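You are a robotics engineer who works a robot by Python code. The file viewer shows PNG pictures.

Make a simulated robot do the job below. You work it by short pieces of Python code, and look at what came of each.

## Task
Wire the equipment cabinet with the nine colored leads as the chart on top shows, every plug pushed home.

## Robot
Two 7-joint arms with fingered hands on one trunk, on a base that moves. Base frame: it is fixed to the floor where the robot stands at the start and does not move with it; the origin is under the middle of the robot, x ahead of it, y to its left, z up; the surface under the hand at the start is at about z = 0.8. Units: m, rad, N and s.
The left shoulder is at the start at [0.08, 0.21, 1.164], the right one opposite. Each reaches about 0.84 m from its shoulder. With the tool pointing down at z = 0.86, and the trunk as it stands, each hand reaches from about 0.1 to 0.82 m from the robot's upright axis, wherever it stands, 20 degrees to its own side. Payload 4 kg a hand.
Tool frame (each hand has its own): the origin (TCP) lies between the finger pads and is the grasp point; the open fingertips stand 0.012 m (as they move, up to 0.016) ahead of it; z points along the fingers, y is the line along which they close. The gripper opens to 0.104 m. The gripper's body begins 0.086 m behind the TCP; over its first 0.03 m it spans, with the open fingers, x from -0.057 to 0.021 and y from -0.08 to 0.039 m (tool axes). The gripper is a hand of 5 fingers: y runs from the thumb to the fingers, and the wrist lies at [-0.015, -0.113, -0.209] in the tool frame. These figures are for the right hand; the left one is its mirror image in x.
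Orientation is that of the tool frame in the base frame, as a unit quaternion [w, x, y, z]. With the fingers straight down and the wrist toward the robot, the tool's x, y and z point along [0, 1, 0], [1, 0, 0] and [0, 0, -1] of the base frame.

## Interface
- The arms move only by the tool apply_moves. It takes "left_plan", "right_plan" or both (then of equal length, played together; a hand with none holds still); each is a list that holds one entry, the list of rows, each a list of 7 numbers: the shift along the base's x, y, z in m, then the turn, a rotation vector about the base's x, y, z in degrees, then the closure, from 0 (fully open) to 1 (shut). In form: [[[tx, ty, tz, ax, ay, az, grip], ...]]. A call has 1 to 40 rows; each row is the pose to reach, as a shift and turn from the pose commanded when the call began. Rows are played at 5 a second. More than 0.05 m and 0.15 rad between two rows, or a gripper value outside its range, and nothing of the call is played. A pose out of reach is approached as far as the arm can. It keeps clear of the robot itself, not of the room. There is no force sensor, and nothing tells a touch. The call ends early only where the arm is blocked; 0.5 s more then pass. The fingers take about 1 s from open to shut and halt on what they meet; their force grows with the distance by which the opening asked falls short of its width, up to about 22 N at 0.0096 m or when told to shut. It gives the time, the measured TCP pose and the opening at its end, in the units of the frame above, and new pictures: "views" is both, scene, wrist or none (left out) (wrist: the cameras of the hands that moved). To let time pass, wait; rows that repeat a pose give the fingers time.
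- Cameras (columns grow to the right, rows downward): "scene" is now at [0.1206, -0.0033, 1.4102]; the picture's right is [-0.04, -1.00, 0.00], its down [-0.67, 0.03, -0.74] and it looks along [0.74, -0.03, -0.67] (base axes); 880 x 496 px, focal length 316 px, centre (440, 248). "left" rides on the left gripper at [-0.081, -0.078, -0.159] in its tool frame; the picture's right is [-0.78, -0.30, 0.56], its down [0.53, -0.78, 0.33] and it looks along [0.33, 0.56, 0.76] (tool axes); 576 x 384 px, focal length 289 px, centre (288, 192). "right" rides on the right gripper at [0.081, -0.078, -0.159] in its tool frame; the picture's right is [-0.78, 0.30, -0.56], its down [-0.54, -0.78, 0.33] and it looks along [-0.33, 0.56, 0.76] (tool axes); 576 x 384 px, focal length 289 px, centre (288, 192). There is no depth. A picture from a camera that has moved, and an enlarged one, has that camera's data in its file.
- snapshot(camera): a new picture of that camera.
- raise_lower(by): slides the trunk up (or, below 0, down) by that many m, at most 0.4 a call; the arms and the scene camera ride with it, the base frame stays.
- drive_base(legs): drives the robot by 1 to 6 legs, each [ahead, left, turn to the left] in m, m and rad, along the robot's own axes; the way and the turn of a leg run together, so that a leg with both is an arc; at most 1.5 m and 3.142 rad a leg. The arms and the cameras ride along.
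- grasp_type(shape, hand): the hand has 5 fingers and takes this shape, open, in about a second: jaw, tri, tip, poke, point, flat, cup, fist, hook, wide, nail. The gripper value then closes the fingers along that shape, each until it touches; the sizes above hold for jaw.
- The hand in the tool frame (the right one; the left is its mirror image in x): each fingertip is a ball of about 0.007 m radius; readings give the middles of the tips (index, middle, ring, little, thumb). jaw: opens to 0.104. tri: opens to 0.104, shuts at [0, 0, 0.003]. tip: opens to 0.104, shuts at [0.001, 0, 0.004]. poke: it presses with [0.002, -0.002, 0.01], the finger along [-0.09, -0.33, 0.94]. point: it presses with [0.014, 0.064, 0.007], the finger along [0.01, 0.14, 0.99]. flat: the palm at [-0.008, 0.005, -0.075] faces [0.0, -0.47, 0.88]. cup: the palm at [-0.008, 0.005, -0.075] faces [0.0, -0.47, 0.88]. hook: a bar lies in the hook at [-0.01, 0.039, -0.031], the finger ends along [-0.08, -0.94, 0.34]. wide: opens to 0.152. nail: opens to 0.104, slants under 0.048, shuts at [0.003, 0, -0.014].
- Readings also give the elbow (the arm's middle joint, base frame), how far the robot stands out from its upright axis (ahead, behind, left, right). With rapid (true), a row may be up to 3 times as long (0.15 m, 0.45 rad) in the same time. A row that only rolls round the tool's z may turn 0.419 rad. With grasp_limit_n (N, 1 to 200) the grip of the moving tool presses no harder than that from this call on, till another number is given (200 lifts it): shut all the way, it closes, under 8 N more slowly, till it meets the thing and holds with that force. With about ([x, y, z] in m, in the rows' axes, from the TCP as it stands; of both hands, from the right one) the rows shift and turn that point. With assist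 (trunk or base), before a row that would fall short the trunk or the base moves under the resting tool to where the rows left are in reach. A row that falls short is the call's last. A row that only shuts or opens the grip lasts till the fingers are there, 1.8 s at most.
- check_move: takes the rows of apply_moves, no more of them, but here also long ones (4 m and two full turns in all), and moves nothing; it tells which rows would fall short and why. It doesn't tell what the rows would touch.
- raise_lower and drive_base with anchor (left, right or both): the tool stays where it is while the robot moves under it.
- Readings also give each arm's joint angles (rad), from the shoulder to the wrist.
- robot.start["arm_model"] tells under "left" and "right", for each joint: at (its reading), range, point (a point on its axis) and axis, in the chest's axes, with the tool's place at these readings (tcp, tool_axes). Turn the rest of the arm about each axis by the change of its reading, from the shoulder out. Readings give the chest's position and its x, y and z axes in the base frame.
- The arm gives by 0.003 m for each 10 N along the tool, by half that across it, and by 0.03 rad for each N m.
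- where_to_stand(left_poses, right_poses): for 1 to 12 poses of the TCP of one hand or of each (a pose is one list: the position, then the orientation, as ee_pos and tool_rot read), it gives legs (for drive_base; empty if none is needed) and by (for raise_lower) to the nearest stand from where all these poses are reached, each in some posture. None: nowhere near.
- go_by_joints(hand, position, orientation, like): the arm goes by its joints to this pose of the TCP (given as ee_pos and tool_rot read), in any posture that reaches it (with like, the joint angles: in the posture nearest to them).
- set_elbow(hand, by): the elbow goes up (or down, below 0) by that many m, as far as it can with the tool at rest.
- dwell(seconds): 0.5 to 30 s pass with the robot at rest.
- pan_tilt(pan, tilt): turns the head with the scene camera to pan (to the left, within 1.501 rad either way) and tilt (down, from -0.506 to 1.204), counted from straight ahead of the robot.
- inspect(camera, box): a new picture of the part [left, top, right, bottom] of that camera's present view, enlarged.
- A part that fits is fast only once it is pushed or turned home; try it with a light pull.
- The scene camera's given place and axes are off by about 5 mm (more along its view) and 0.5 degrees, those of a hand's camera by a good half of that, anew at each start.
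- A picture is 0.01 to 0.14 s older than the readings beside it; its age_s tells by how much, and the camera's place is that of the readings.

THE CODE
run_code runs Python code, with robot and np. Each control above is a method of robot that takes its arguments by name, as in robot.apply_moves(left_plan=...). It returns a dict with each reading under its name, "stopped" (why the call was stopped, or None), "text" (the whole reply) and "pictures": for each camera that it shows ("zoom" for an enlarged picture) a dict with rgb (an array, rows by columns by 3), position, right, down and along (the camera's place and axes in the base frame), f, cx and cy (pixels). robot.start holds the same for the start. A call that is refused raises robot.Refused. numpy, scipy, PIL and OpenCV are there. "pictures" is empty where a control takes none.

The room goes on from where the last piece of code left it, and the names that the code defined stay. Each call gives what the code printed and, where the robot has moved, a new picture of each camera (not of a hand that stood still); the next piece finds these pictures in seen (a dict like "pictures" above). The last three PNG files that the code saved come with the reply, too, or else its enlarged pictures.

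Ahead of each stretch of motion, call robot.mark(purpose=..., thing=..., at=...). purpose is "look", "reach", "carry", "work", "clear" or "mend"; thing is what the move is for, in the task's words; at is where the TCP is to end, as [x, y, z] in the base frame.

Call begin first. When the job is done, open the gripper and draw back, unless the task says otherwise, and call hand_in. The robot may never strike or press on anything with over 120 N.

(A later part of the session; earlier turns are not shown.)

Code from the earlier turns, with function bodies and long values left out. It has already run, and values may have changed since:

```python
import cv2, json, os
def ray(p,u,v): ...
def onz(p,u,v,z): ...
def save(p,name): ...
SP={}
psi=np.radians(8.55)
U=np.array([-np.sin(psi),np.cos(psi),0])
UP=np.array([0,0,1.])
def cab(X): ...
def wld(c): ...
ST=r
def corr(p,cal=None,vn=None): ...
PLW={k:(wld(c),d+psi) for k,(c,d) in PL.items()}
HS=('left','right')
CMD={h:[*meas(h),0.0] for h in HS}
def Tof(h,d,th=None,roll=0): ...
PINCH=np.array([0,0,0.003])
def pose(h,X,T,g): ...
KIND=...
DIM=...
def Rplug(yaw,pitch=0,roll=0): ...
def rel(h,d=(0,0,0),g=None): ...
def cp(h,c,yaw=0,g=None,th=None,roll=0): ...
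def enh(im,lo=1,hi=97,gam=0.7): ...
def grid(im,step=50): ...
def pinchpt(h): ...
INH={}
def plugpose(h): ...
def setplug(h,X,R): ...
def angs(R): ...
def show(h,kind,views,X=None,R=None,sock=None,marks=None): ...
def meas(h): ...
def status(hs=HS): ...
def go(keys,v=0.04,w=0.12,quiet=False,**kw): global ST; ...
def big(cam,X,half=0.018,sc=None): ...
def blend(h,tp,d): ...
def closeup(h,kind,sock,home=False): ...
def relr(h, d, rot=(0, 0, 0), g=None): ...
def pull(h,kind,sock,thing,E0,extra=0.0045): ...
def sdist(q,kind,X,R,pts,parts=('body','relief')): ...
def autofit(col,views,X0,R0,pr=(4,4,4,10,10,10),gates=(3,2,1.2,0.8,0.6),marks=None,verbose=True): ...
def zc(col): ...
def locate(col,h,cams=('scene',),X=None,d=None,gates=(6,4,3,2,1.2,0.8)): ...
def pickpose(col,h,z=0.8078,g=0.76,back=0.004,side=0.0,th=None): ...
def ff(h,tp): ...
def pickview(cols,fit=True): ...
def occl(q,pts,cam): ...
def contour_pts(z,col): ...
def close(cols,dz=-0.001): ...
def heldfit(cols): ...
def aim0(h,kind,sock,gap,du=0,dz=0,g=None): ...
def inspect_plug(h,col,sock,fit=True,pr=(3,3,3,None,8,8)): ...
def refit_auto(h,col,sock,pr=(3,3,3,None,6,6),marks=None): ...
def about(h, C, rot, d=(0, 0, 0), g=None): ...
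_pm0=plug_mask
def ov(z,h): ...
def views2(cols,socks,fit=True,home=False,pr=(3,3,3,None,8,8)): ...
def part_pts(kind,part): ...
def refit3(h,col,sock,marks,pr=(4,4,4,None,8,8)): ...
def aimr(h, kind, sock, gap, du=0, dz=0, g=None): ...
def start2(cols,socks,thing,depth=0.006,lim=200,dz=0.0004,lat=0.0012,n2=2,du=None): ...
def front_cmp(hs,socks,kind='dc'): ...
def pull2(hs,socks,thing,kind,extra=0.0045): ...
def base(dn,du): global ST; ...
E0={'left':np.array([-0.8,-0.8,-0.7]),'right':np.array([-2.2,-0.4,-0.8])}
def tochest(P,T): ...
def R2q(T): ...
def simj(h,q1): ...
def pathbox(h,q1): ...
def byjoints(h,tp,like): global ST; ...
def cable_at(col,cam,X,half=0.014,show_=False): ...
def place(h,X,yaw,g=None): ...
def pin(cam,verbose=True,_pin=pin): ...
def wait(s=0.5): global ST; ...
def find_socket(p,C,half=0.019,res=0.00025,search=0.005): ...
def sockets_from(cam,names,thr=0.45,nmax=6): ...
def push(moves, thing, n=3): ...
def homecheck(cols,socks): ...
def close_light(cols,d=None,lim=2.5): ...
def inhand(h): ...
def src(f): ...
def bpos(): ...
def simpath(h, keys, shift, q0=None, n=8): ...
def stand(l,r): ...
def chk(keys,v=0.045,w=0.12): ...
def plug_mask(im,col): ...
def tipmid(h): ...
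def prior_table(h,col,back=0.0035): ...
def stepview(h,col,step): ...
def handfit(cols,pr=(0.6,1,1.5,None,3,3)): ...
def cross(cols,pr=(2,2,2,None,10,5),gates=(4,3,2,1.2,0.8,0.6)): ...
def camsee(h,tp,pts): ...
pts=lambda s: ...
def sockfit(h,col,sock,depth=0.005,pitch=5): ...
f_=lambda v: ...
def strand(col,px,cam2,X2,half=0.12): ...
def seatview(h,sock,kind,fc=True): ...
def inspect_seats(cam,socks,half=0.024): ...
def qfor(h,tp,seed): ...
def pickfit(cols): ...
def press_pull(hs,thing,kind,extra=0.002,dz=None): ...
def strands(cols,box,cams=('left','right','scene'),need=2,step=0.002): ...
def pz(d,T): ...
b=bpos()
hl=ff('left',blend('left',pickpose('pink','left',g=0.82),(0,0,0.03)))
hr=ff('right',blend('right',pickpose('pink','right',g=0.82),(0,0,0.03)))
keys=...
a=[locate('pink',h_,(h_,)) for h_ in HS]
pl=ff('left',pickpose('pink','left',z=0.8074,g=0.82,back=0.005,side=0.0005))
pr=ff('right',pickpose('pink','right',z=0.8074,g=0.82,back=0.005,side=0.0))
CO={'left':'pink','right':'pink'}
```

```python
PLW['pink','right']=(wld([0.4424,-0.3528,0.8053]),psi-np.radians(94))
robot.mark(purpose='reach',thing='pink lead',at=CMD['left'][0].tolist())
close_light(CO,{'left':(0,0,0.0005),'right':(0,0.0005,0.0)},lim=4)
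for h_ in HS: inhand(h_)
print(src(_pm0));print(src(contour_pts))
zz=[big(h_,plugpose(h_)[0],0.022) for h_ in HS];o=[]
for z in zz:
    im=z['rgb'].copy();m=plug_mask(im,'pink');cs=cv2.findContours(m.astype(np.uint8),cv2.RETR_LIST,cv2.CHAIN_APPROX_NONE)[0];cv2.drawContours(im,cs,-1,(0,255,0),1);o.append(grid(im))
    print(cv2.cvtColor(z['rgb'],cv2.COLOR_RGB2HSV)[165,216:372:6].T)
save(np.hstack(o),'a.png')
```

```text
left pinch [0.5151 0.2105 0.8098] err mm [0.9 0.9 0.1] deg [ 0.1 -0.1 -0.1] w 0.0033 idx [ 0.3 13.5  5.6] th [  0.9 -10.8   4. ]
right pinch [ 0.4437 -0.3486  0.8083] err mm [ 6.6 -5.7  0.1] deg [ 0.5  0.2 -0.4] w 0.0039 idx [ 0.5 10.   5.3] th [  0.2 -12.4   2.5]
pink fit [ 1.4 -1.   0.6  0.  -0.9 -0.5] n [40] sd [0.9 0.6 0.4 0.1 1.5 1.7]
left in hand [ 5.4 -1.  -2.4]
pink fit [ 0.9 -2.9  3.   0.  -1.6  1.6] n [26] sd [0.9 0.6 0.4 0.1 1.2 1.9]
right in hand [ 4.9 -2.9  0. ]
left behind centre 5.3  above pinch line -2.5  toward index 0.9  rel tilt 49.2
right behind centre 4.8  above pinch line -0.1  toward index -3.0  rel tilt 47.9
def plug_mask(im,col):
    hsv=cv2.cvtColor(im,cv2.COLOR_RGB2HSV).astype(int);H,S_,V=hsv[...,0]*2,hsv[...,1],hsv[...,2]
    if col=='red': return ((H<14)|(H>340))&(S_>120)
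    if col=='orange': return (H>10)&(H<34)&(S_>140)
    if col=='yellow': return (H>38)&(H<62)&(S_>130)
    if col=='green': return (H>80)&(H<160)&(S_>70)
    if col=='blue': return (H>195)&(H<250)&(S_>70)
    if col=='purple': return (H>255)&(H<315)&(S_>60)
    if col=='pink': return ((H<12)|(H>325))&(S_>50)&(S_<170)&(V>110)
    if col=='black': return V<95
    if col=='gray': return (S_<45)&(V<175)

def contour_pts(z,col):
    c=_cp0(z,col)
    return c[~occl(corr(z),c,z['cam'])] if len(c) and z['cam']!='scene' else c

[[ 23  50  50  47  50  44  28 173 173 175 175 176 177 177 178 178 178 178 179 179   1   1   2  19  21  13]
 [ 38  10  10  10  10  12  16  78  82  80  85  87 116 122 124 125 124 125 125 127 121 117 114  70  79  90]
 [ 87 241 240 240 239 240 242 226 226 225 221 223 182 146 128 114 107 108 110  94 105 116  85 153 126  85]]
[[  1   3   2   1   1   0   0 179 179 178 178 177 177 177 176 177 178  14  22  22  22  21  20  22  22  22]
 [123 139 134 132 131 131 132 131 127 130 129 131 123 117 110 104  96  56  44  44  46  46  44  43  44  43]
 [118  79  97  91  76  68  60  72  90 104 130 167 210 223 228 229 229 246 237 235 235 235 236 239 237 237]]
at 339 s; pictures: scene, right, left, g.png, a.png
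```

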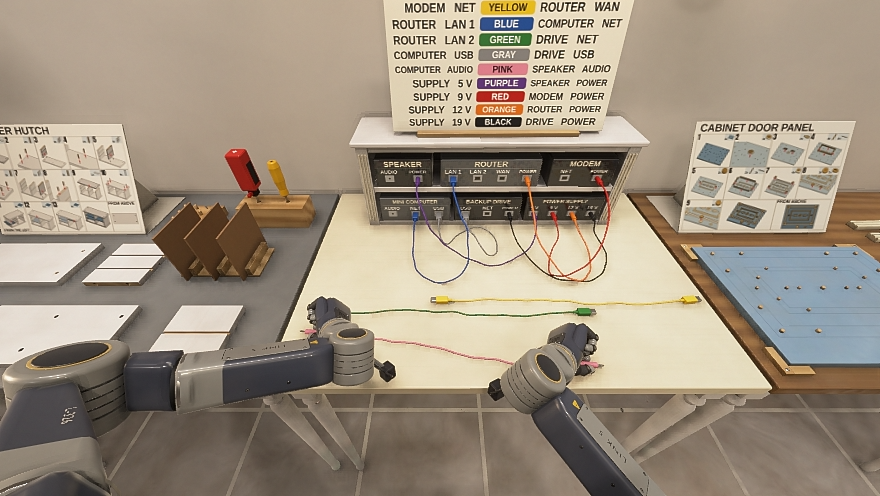

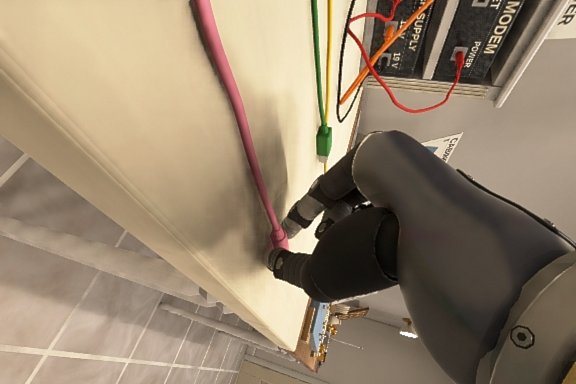

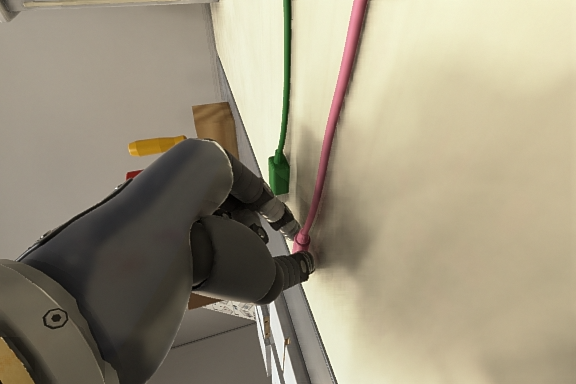

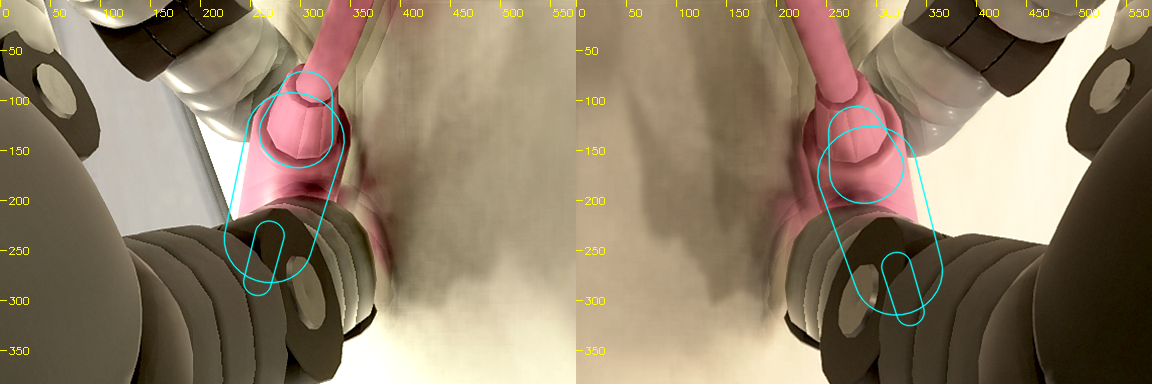

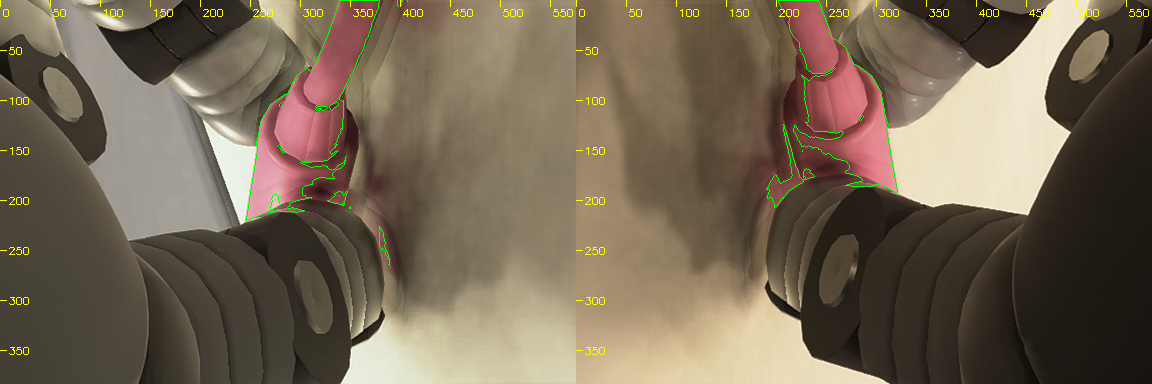

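```python
_pm1=plug_mask
def plug_mask(im,col):
    if col=='pink':
        s=cv2.cvtColor(im,cv2.COLOR_RGB2HSV).astype(int);H=s[...,0]*2;m=(((H<9)|(H>325))&(s[...,1]>35)&(s[...,1]<175)&(s[...,2]>45)).astype(np.uint8)
        return cv2.morphologyEx(cv2.morphologyEx(m,cv2.MORPH_CLOSE,np.ones((3,3),np.uint8)),cv2.MORPH_OPEN,np.ones((3,3),np.uint8))>0
    return _pm1(im,col)
for h_,bk in(('left',0.0053),('right',0.0048)):
    Y,R=prior_table(h_,'pink',bk);Y=pinchpt(h_)+R@np.array([bk,0,-0.0029])+R[:,1]*((Y-pinchpt(h_))@R[:,1]);setplug(h_,Y,R);inhand(h_)
E0['left']=np.array([0,0,-1.0]);E0['right']=np.array([5.6,-4.8,-0.5])
def over(h,n_,u_,yaw,z):
    d=psi+np.radians(yaw);e=np.array([np.cos(d),np.sin(d),0]);bk=(INH[h][0]-PINCH)@INH[h][1][:,0]
    return place(h,wld([n_,u_,z])+bk*e,d)
tl=over('left',0.5674,0.121,80,0.8130);tr=over('right',0.5660,-0.305,-94,0.8130)
keys=[{'left':rel('left',(0.002,-0.006,0.013)),'right':rel('right',(0.004,0.002,0.013)),'n':1.7},{'left':blend('left',tl,(-0.02,0.016,0.006)),'right':blend('right',tr,(-0.025,-0.006,0.006)),'n':3},{'left':tl,'right':tr,'n':1.3}]
robot.mark(purpose='carry',thing='pink lead',at=tl[0].tolist())
go(keys,quiet=True,grasp_limit_n=3);pin('scene');pin('right');status()
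save(np.vstack([stepview(h_,'pink','green') for h_ in HS]),'g.png')
```

```text
left behind centre 5.3  above pinch line -2.9  toward index 1.4  rel tilt 50.1
right behind centre 4.8  above pinch line -2.9  toward index -1.2  rel tilt 49.5
pin scene160 5 [ 0.1  0.   0.  -0.1  0.2  0.2] rms 0.06
pin right160 5 [ 0.1  0.6  0.5 -1.2  1.  -1.1] rms 0.26
left pinch [0.5653 0.1217 0.8154] err mm [-0.8  0.4 -1.5] deg [ 0.  -0.1 -0.3] w 0.0039 idx [-1.  10.5  4.2] th [  0.9 -10.8   4. ]
right pinch [ 0.5681 -0.3041  0.816 ] err mm [ 6.5 -3.9 -0.4] deg [ 0.4 -0.1 -0.3] w 0.0022 idx [1.8 8.5 4.7] th [  0.2 -12.4   2.5]
pink fit [ 0.2  0.8 -0.8 -0.  -1.5 -1.8] n [49] sd [0.6 0.4 0.3 0.1 1.4 1.6]
left [0.5669 0.1269 0.8117] [78.   1.6 -0.1] pinch [0.5653 0.1217 0.8154]
left behind centre 5.4  above pinch line -3.9  toward index 0.4  rel tilt 48.6
green left cord at [0.5702 0.0917 0.802 ] yaw 84.3
green left cord at [0.565  0.1069 0.802 ] yaw 78.8
green left cord at [0.5675 0.1221 0.802 ] yaw 91.8
green scene cord at [0.568  0.1512 0.802 ] yaw 92.4
green scene cord at [0.5691 0.167  0.802 ] yaw 81.0
pink fit [ 0.   0.7 -0.9  0.  -1.7  0.9] n [50] sd [0.6 0.4 0.3 0.1 1.4 1.7]
right [ 0.5672 -0.3089  0.8122] [-93.4   1.3   0. ] pinch [ 0.5681 -0.3041  0.816 ]
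right behind centre 4.7  above pinch line -3.9  toward index -0.6  rel tilt 47.8
green right cord at [ 0.5619 -0.2749  0.802 ] yaw 97.4
green right cord at [ 0.5641 -0.2896  0.802 ] yaw 99.5
green right cord at [ 0.5662 -0.304   0.802 ] yaw 96.2
green scene cord at [ 0.5683 -0.3335  0.802 ] yaw 96.1
green scene cord at [ 0.5697 -0.3484  0.802 ] yaw 94.1
at 341 s; pictures: scene, right, left, g.png
```

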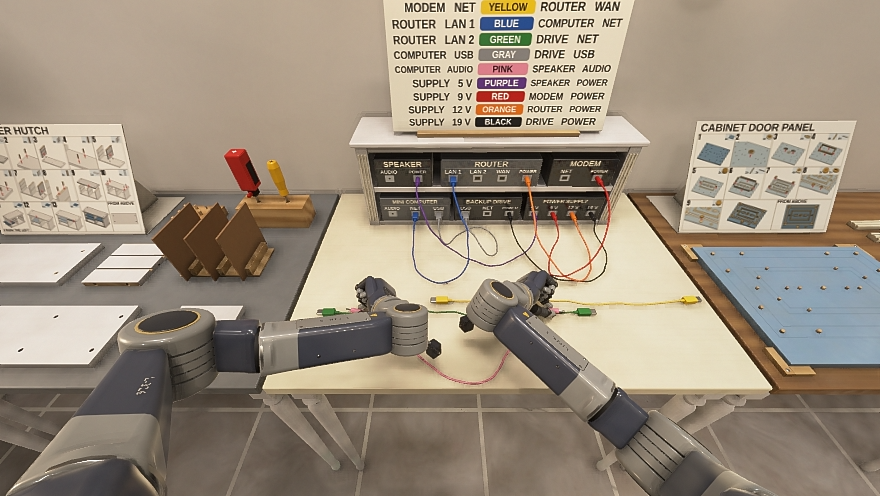

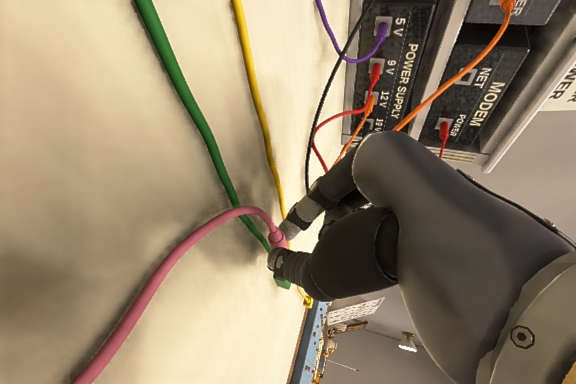

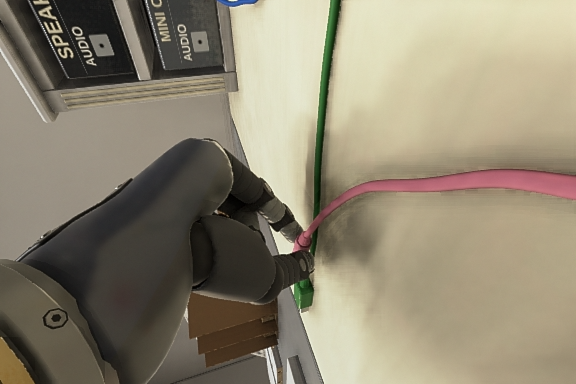

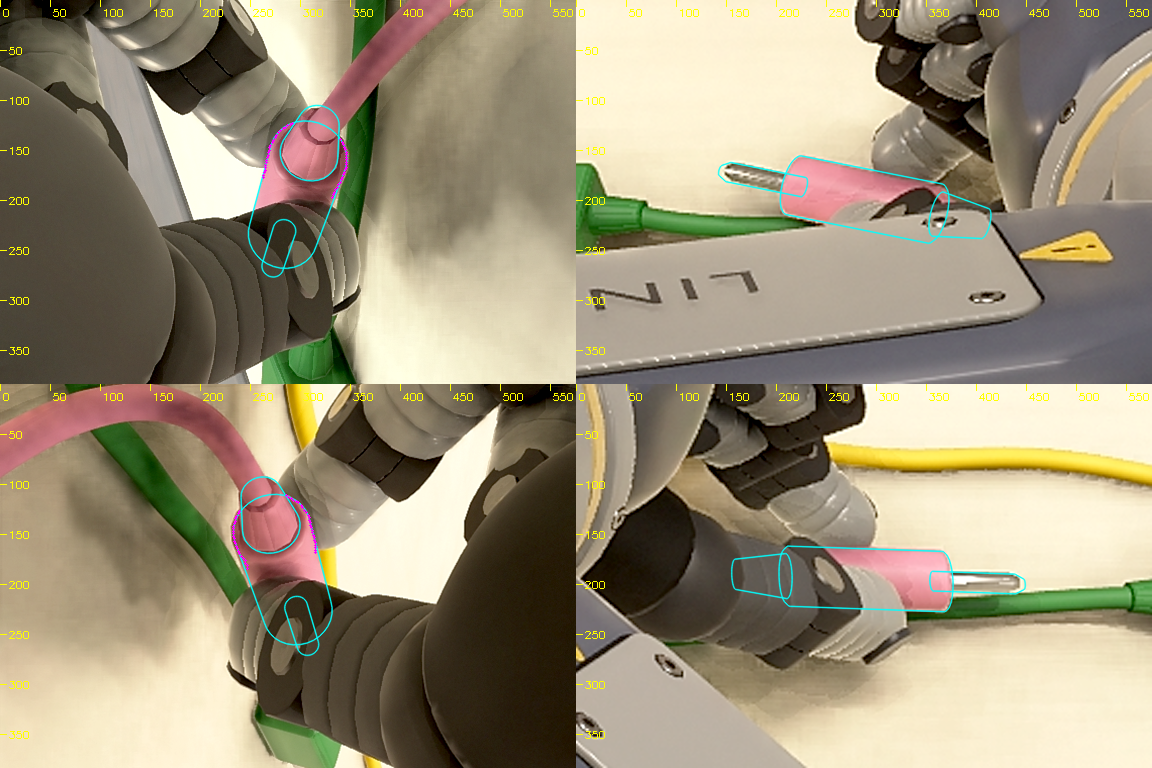

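```python
robot.mark(purpose='work',thing='pink lead',at=rel('left',(0.0017,0,-0.008))[0].tolist())
go([{'left':rel('left',(0.0017,0,-0.001)),'right':rel('right',(-0.0013,0,-0.0015)),'n':1},{'left':rel('left',(0.0017,0,-0.0082)),'right':rel('right',(-0.0013,0,-0.0095)),'n':3}],quiet=True)
pin('scene');pin('right');status()
for h_ in HS: X,R=plugpose(h_);setplug(h_,X+0.003*UP,R)
save(np.vstack([stepview(h_,'pink','green') for h_ in HS]),'g.png')
```

```text
pin scene161 5 [ 0.1  0.  -0.  -0.   0.1  0.3] rms 0.08
pin right161 6 [-0.4  0.5  0.1 -0.9 -0.1 -0.7] rms 0.19
left pinch [0.5672 0.1219 0.809 ] err mm [-0.6  0.7  0.3] deg [ 0.1 -0.3 -0.2] w 0.0055 idx [-0.8  9.6  4.4] th [  0.7 -10.2   2.8]
right pinch [ 0.5666 -0.3057  0.8079] err mm [ 6.3 -5.4  1. ] deg [ 0.1 -0.3 -0.4] w 0.0016 idx [0.9 7.7 4.5] th [ -0.7 -13.6   3.8]
pink fit [ 0.1  0.8 -0.   0.  -0.9 -1.5] n [35] sd [0.6 0.4 0.4 0.1 1.7 1.6]
left [0.568  0.1274 0.8082] [76.6  2.6 -0.2] pinch [0.5672 0.1219 0.809 ]
left behind centre 5.5  above pinch line -1.0  toward index -0.5  rel tilt 47.6
green left cord at [0.574  0.0958 0.802 ] yaw 99.8
green left cord at [0.5735 0.106  0.802 ] yaw 79.1
green left cord at [0.5645 0.1236 0.802 ] yaw 65.6
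green scene cord at [0.5674 0.1518 0.802 ] yaw 88.8
green scene cord at [0.5687 0.1676 0.802 ] yaw 81.5
pink fit [ 0.4 -2.1 -1.9 -0.  -0.2  1.6] n [46] sd [0.6 0.4 0.3 0.1 1.5 1.7]
right [ 0.5636 -0.3108  0.8052] [-91.9   1.8   0.3] pinch [ 0.5666 -0.3057  0.8079]
right behind centre 5.1  above pinch line -2.8  toward index -2.8  rel tilt 47.5
green right cord at [ 0.5688 -0.2752  0.802 ] yaw 98.9
green right cord at [ 0.5707 -0.2901  0.802 ] yaw 96.5
green right cord at [ 0.5728 -0.3042  0.802 ] yaw 100.0
green scene cord at [ 0.5713 -0.3353  0.802 ] yaw 92.9
green scene cord at [ 0.572  -0.3506  0.802 ] yaw 90.7
at 343 s; pictures: scene, right, left, g.png
```

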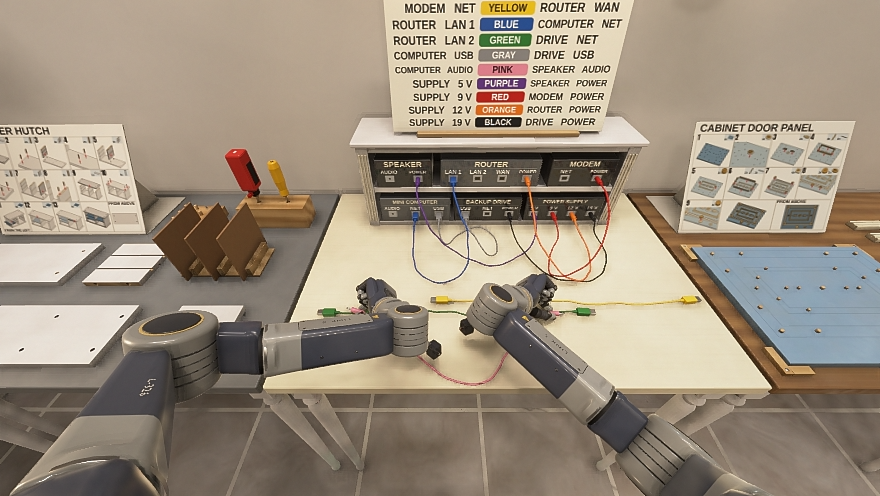

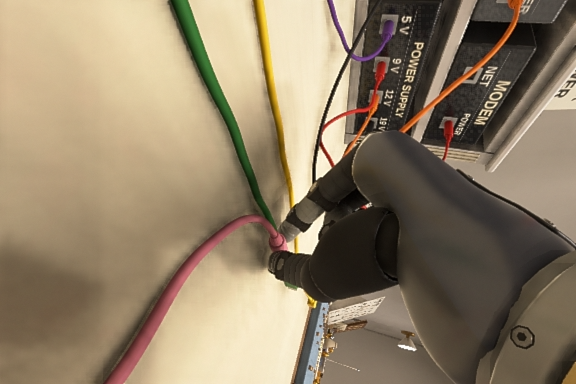

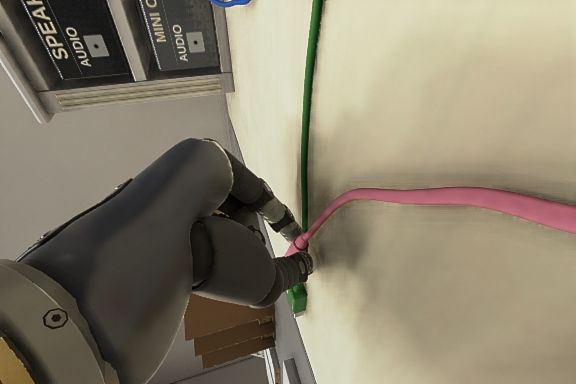

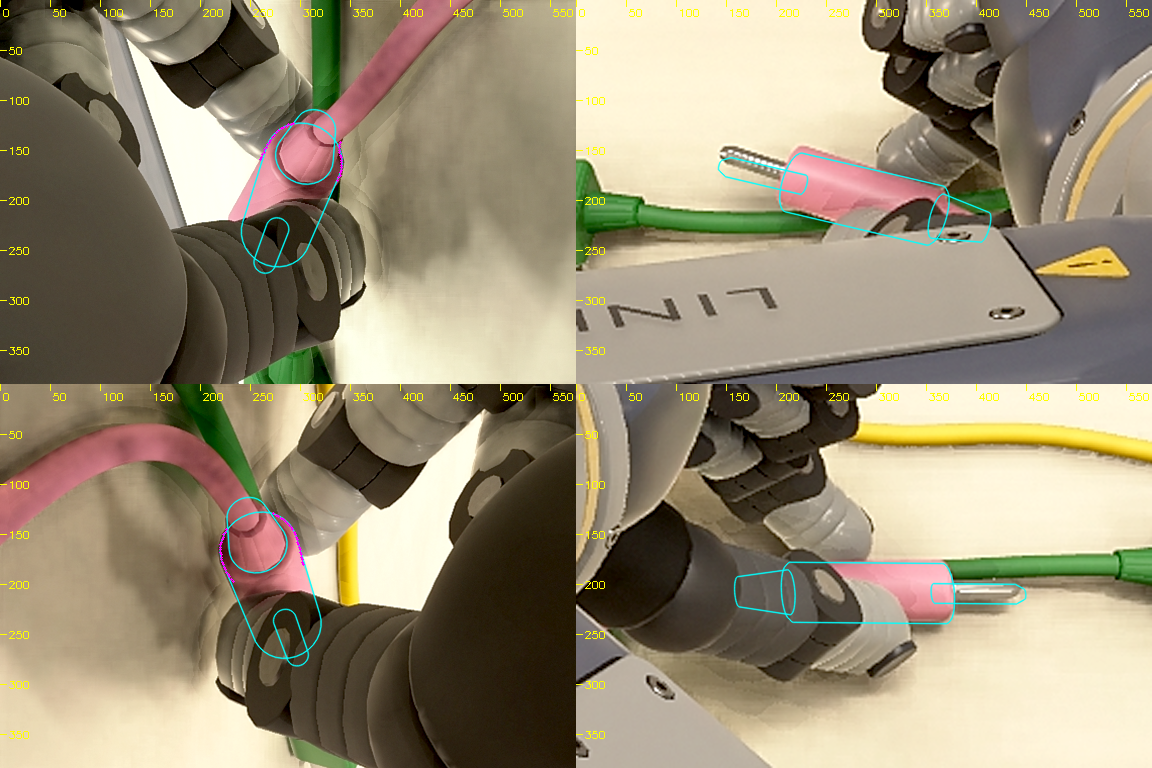

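```python
def tip_marks_auto(z,kind,X,R):
    return None
def twofit(h,col,cam2='scene',pr=(2,2,2,0.1,8,5),half=0.024):
    X,R=plugpose(h);vs=[big(h,X,0.022),big(cam2,X+0.006*R[:,0],half)]
    X,R,m=autofit(col,vs,X,R,pr=pr,gates=(3,2,1.2,0.8,0.6));setplug(h,X,R);print(h,cab(X),angs(R));inhand(h);return show(h,KIND[col],vs,marks=m)
save(np.vstack([twofit(h_,'pink') for h_ in HS]),'g.png')
```

```text
pink fit [ 0.   0.1  1.1 -0.  -5.2 -0.2] n [45, 152] sd [0.3 0.4 0.6 0.1 2.6 1.5]
left [0.5679 0.1274 0.8093] [76.4  7.9 -0.2]
left behind centre 5.5  above pinch line -0.4  toward index -0.6  rel tilt 42.3
pink fit [ 0.2  0.9 -0.7 -0.   2.7  3.6] n [55, 125] sd [0.3 0.4 0.5 0.1 2.1 1.4]
right [ 0.5645 -0.3111  0.8046] [-88.3  -0.9   0.2]
right behind centre 5.3  above pinch line -3.2  toward index -2.2  rel tilt 49.9
at 343 s; pictures: g.png
```

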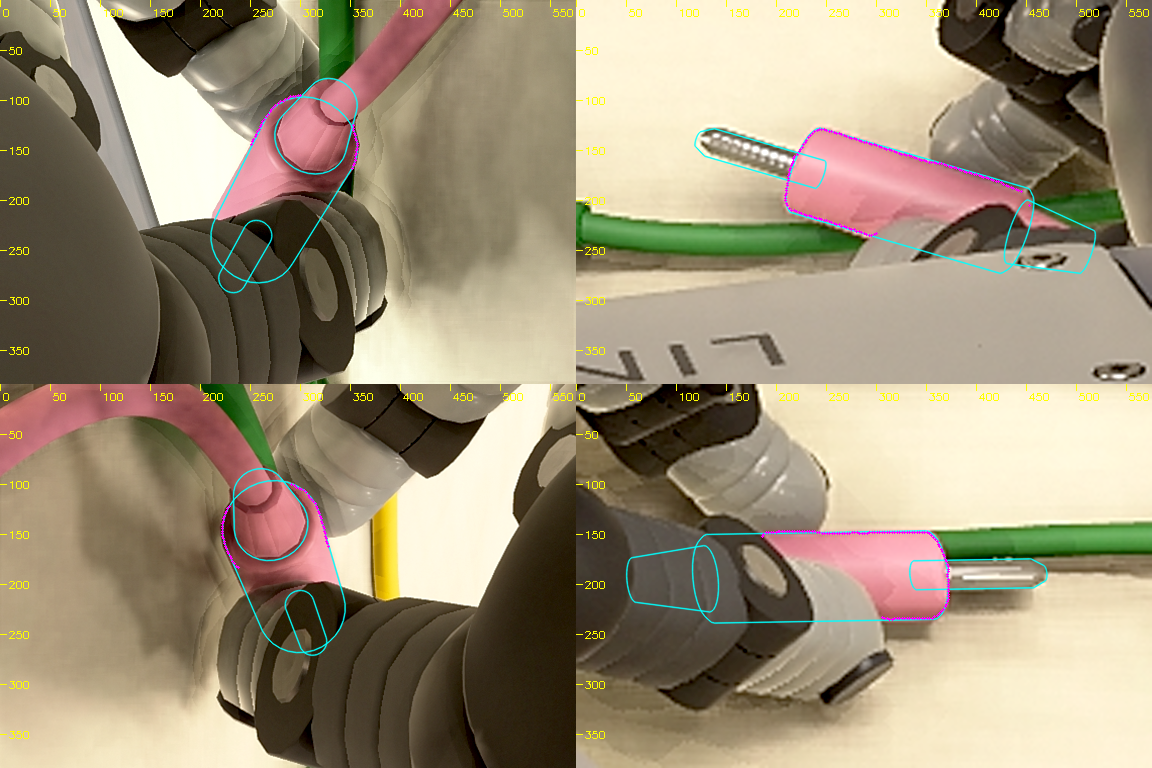

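```python
h='right';E0[h]=np.array([6.2,-4.8,-0.4])
x_,R_=INH[h];INH[h]=(x_+np.array([0,0.001,0]),R_)
tr=over(h,0.5715,-0.305,-70,0.8115)
robot.mark(purpose='mend',thing='pink lead',at=tr[0].tolist())
go([{h:rel(h,(0.001,0,0.0095)),'n':1.5},{h:tr,'n':2}],w=0.14,quiet=True,grasp_limit_n=3)
pin('scene');pin('right');status([h])
a_=twofit(h,'pink');X,R=plugpose(h)
for du in(-0.035,-0.02,-0.005): cable_at('green',h,X+du*R[:,0],half=0.007)
for du in(0.025,0.04): cable_at('green','scene',X+du*R[:,0],half=0.007)
print('plug at pinch',cab(X-R[:,0]*((INH[h][0]-PINCH)@INH[h][1][:,0])));save(a_,'g.png')
```

```text
pin scene162 5 [ 0.1 -0.  -0.   0.   0.1  0.3] rms 0.1
pin right162 5 [-0.3  1.2  0.6 -1.9 -1.   0.6] rms 0.14
right pinch [ 0.5721 -0.3054  0.8131] err mm [ 5.6 -5.7 -2. ] deg [ 0.2 -0.  -0.2] w 0.0011 idx [0.9 7.7 4.5] th [ -0.1 -12.7   4. ]
pink fit [-0.4 -0.3 -0.8  0.  -0.1 -1.6] n [58, 118] sd [0.4 0.3 0.4 0.1 1.6 0.8]
right [ 0.5723 -0.3107  0.809 ] [-71.8  -0.2   0.1]
right behind centre 5.1  above pinch line -4.0  toward index -1.4  rel tilt 50.0
green right cord at [ 0.5658 -0.2791  0.802 ] yaw 69.9
green right cord at [ 0.5669 -0.2915  0.802 ] yaw 107.5
green right cord at [ 0.5682 -0.3061  0.802 ] yaw 92.5
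green scene cord at [ 0.5714 -0.3347  0.802 ] yaw 91.7
green scene cord at [ 0.5718 -0.3489  0.802 ] yaw 90.8
plug at pinch [ 0.5707 -0.3059  0.809 ]
at 345 s; pictures: scene, right, g.png
```

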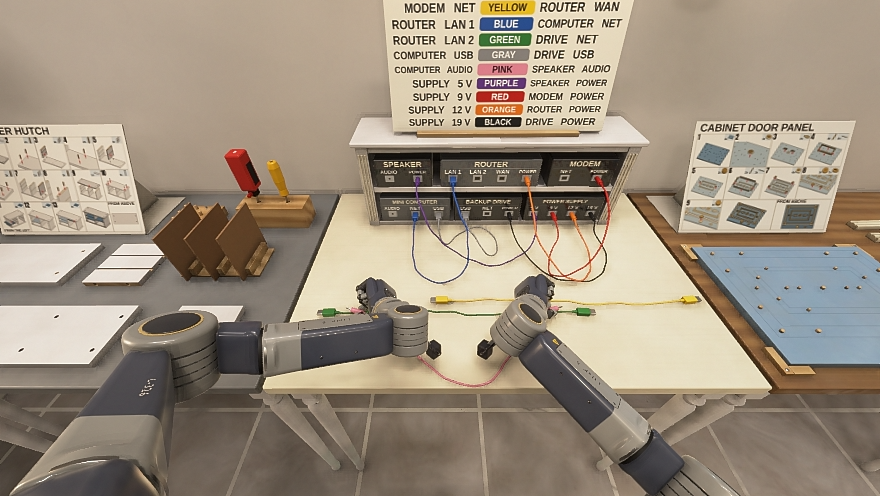

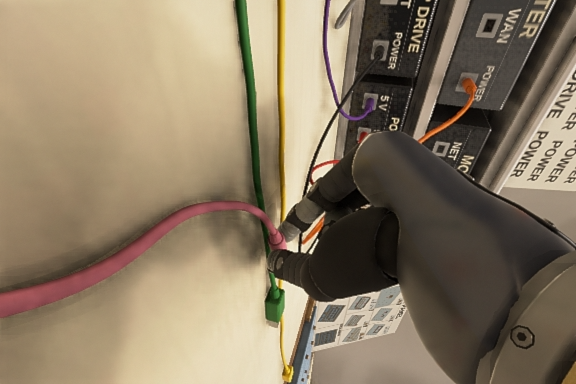

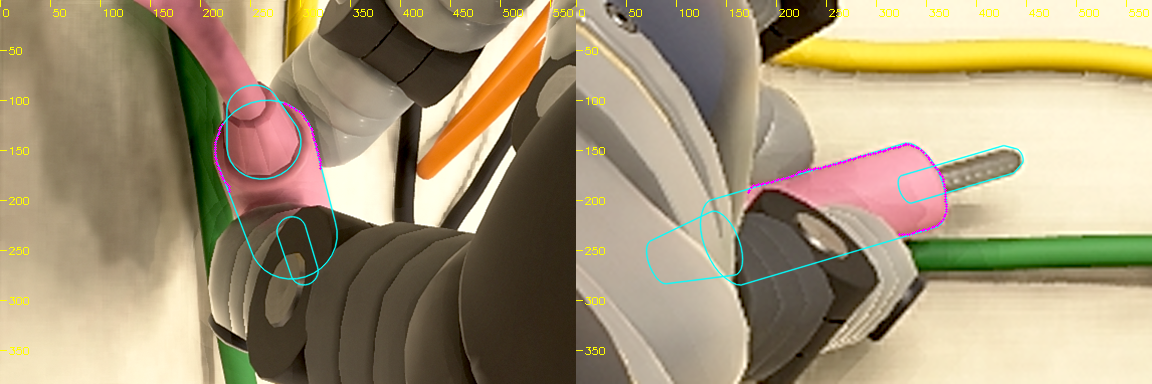

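```python
go([{h:rel(h,(-0.0005,0,-0.001),0.875),'n':1},{h:rel(h,(-0.0007,0,-0.0046),0.875),'n':1},{h:rel(h,(-0.0007,0,-0.0046),1.0),'n':1}],grasp_limit_n=4,quiet=True)
pin('scene');pin('right');status([h])
X,R=plugpose(h);setplug(h,X+0.004*UP,R);save(np.vstack([twofit(h_,'pink') for h_ in HS]),'g.png')
```

```text
pin scene163 5 [ 0.1  0.   0.  -0.1  0.2  0.1] rms 0.16
pin right163 5 [-0.3  0.1  0.3  0.2 -0.8  0.4] rms 0.23
right pinch [ 0.5714 -0.3053  0.8105] err mm [ 5.6 -5.5 -0. ] deg [ 0.1 -0.1 -0.3] w 0.0 idx [2.1 3.9 4.6] th [ -1.3 -13.4   3.1]
pink fit [-0.2  0.5  0.5 -0.  -1.2  1.2] n [56, 154] sd [0.2 0.3 0.5 0.1 2.4 1.4]
left [0.5677 0.1272 0.8097] [77.7  9.  -0.4]
left behind centre 5.3  above pinch line -0.0  toward index -1.0  rel tilt 41.2
pink fit [  3.8  -2.   -2.9  -0.  -10.6  10.2] n [45, 84] sd [0.7 0.5 0.8 0.1 3.3 1.4]
right [ 0.5709 -0.3148  0.8075] [-61.6  10.6  -0.8]
right behind centre 7.5  above pinch line -4.6  toward index -4.6  rel tilt 37.8
at 358 s; pictures: scene, g.png
```

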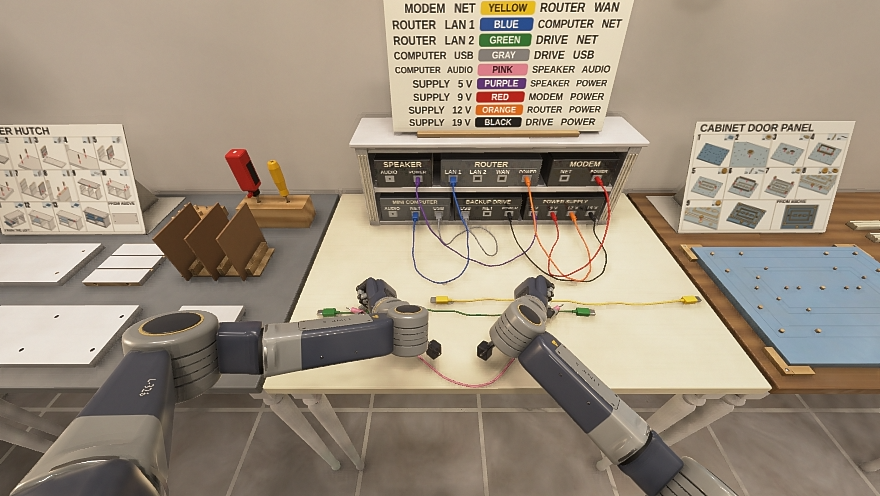

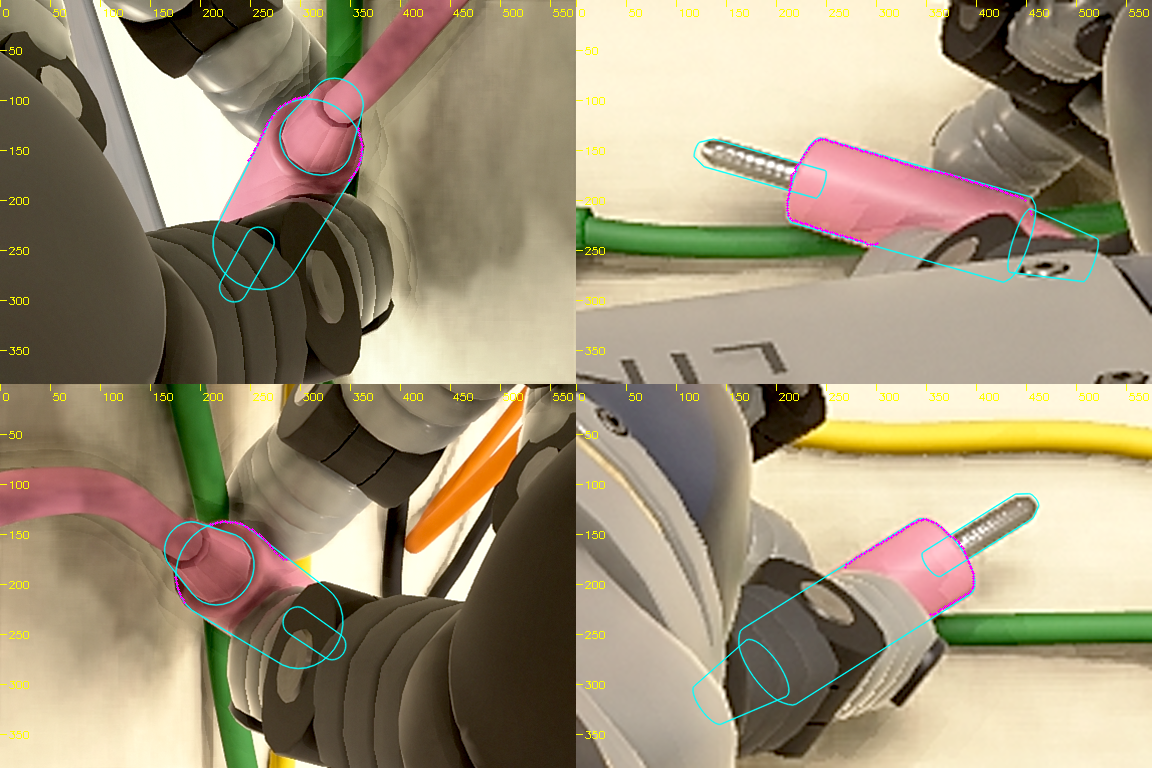

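```python
X,R=plugpose(h);Xp,Rp=X.copy(),R.copy();E0[h]=np.array([5.8,-5.3,-0.8])
G=X-0.002*R[:,0];G[2]=0.8088
tp=ff(h,pose(h,G,Tof(h,psi-np.radians(62),53),0.82))
robot.mark(purpose='mend',thing='pink lead',at=tp[0].tolist())
go([{h:rel(h,(-0.002,0,0.0005),0.83),'n':1},{h:tp,'n':2}],quiet=True)
pin('scene');pin('right');status([h]);setplug(h,Xp,Rp)
a_=twofit(h,'pink',pr=(3,3,2,0.1,8,8));X,R=plugpose(h)
for du in(-0.035,-0.02): cable_at('green',h,X+du*R[:,0],half=0.007)
for du in(0.025,0.04): cable_at('green','scene',X-du*U,half=0.007)
save(a_,'g.png')
```

```text
pin scene164 5 [ 0.1  0.   0.  -0.1  0.2  0.4] rms 0.14
pin right164 5 [-0.5 -0.1  0.1  0.3 -0.8 -0.3] rms 0.23
right pinch [ 0.5703 -0.3122  0.8088] err mm [ 6.2 -4.4 -0.8] deg [ 0.2  0.4 -0.3] w 0.0207 idx [ 0.6 15.6  3.9] th [  0.7 -17.7   2.6]
pink fit [-0.2 -0.1  1.5 -0.   5.5 21.4] n [66, 32] sd [0.2 0.2 0.3 0.1 0.7 0.5]
right [ 0.5706 -0.3145  0.8089] [-40.3   4.2  -3.6]
right behind centre 1.7  above pinch line -0.0  toward index -1.4  rel tilt 43.6
green right cord at [ 0.5687 -0.2869  0.802 ] yaw 101.3
green right cord at [ 0.5703 -0.2991  0.802 ] yaw 99.5
green scene cord at [ 0.5732 -0.3395  0.802 ] yaw 89.3
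green scene cord at [ 0.5727 -0.3546  0.802 ] yaw 86.1
at 359 s; pictures: scene, right, g.png
```

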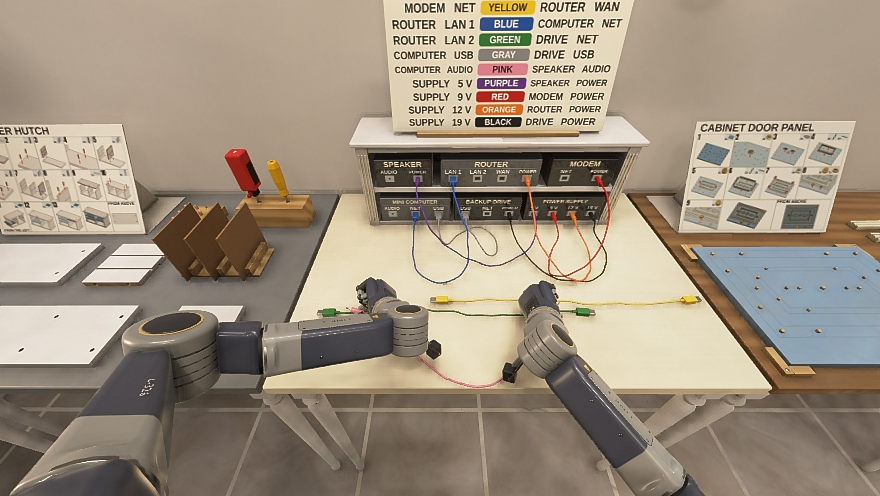

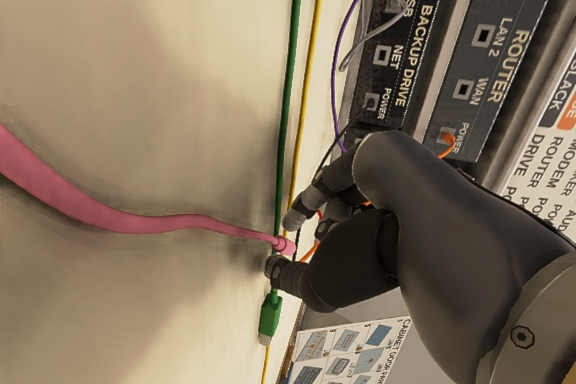

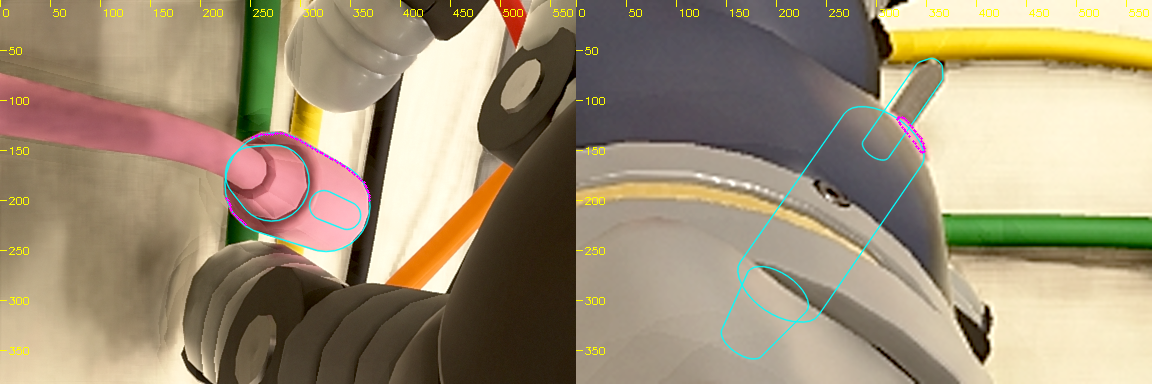

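```python
X,R=plugpose(h);Xp,Rp=X.copy(),R.copy();E0[h]=np.array([6.0,-4.6,-0.8])
G=X-0.0038*R[:,0]+0.0008*R[:,1];G[2]=0.8090
tp=ff(h,pose(h,G,Tof(h,psi-np.radians(47),52),0.83))
robot.mark(purpose='mend',thing='pink lead',at=tp[0].tolist())
go([{h:tp,'n':2},{h:(tp[0],tp[1],1.0),'n':1}],w=0.14,quiet=True,grasp_limit_n=4)
pin('scene');pin('right');status([h]);setplug(h,Xp,Rplug(psi-np.radians(44),np.radians(4)))
save(twofit(h,'pink',pr=(2,2,2,0.1,6,6)),'g.png');print(ST['clock'])
```

```text
pin scene165 5 [ 0.1  0.  -0.1 -0.   0.1  0.3] rms 0.2
pin right165 6 [-0.4  0.2  0.3 -0.3 -1.2  0.6] rms 0.15
right pinch [ 0.5685 -0.3129  0.8087] err mm [ 6.3 -6.1 -1.1] deg [ 0.1  0.2 -0.4] w 0.0059 idx [ 0.8 10.4  4.1] th [ -0.5 -11.2   2.7]
pink fit [ 0.2  0.4 -0.5 -0.  -1.3  1.2] n [59, 0] sd [1.5 1.  0.7 0.1 3.3 4.2]
right [ 0.571  -0.3143  0.8085] [-42.8   5.3  -0.1]
right behind centre 2.8  above pinch line -0.5  toward index 0.7  rel tilt 46.3
361.4
at 361 s; pictures: scene, right, g.png
```

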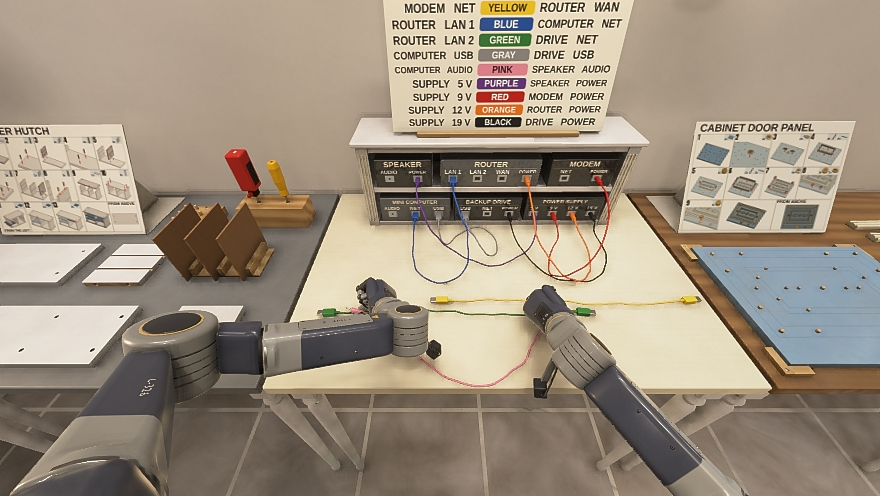

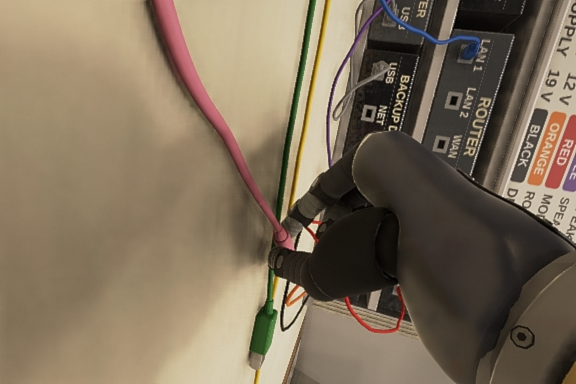

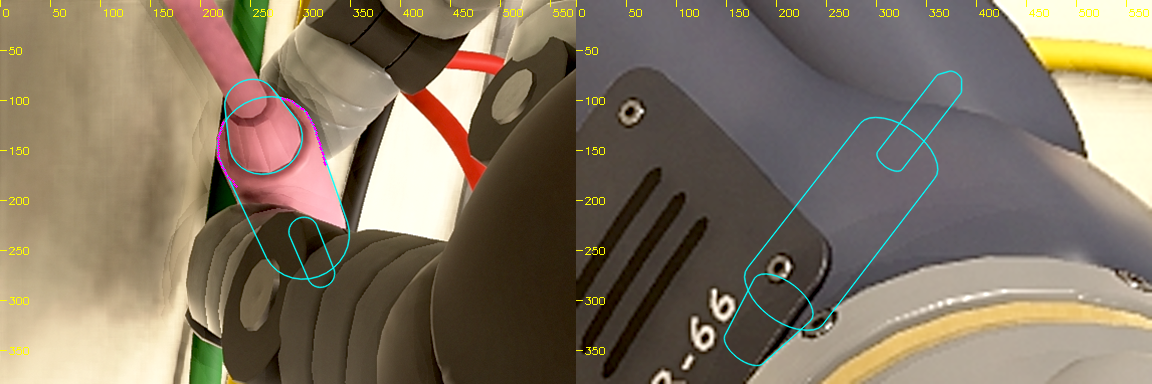

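```python
z=big('scene',wld([0.72,0.45,0.85]),0.16);q=corr(z);save(grid(enh(z['rgb'])),'g.png')
zq=q
```

```text
at 361 s; pictures: g.png
```

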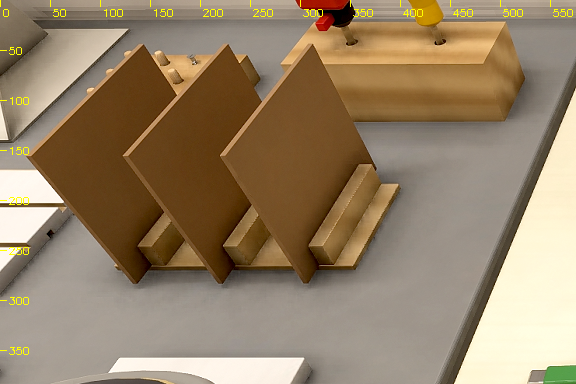

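```python
for zb in(0.79,0.80):
    B=onz(zq,305,281,zb+0.003);print('board front bottom',cab(B),'rack corner',cab(onz(zq,355,269,zb)),'block',cab(onz(zq,505,120,zb)))
    for px in((222,153),(312,45)):
        o,d=ray(zq,*px);t=(B-o)@U/(d@U);print('  top',cab(o+t*d))
save(np.zeros((2,2,3),np.uint8),'g.png')
```

```text
board front bottom [0.6741 0.4407 0.793 ] rack corner [0.6901 0.4067 0.79  ] block [0.8891 0.3397 0.79  ]
  top [0.6746 0.4407 0.9351]
  top [0.8173 0.4407 0.9313]
board front bottom [0.6654 0.4324 0.803 ] rack corner [0.6812 0.399  0.8   ] block [0.8769 0.3331 0.8   ]
  top [0.6659 0.4324 0.9428]
  top [0.8062 0.4324 0.939 ]
at 361 s; pictures: none, as the robot has not moved
```

```python
keys=[{'left':rel('left',(0.0,0.0,0.022)),'right':rel('right',(0.0,0.004,0.022)),'n':1.7},
{'left':cp('left',(0.60,0.135,0.88),40,None,46),'right':cp('right',(0.60,-0.18,0.875),-24,None,49)},
{'left':cp('left',(0.64,0.16,0.90),0,None,42),'right':cp('right',(0.635,-0.04,0.88),0,None,47)}]
for h_ in HS: print(simpath(h_,[k[h_] for k in keys],(0,0)))
robot.mark(purpose='carry',thing='pink lead',at=SP['pc_audio'].tolist())
go(keys,v=0.045,w=0.135,quiet=True,grasp_limit_n=3);print([ST[h_+'_joint angles'] for h_ in HS])
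b=bpos();base(0.172-b[0],0.058-b[1])
for c in HS: pin(c)
status();cross(CO)
```

```text
(array([ 0.76,  1.87, -2.38,  1.37,  0.47,  0.46,  0.34]), np.float64(0.0), np.float64(0.18))
(array([ 0.47,  1.12, -1.51,  1.45,  0.85, -0.6 , -0.74]), np.float64(0.0), np.float64(1.05))
[[0.794, 0.82, -0.824, 1.386, 1.248, -1.239, -1.74], [0.482, 1.122, -1.506, 1.443, 0.887, -0.6, -0.775]]
base [0.173  0.0563 0.    ] 0.97
pin left167 3 [ 0.7  0.7  0.2 -1.2  1.   1. ] rms 0.3
pin right167 3 [-0.6  0.2 -0.1 -0.2 -0.5  0.4] rms 0.07
left pinch [0.7919 0.2897 0.8986] err mm [ 0.5  2.4 -1.3] deg [ 0.   0.1 -0.2] w 0.0061 idx [-0.8  9.6  4.4] th [  1.3 -10.8   2.5]
right pinch [0.7935 0.0818 0.8786] err mm [ 7.5 -5.4  0.6] deg [ 0.1  0.5 -0.2] w 0.0059 idx [ 0.8 10.4  4.1] th [ -0.4 -11.8   3. ]
pink fit [ 0.2 -1.5 -1.   0.  -1.1 -1.1] n [58, 113] sd [0.2 0.2 0.1 0.1 0.3 1.1]
[-3.   1.8 -0.2]
left behind centre 5.6  above pinch line -1.1  toward index 0.4  rel tilt 40.1
pink fit [ 0.2 -0.3 -0.5 -0.  -1.7  0.7] n [63, 101] sd [0.2 0.2 0.1 0.1 0.4 1.2]
[5.3 1.7 0.5]
right behind centre 3.0  above pinch line -1.1  toward index 0.3  rel tilt 44.5
at 369 s; pictures: scene, right, left, g.png
```

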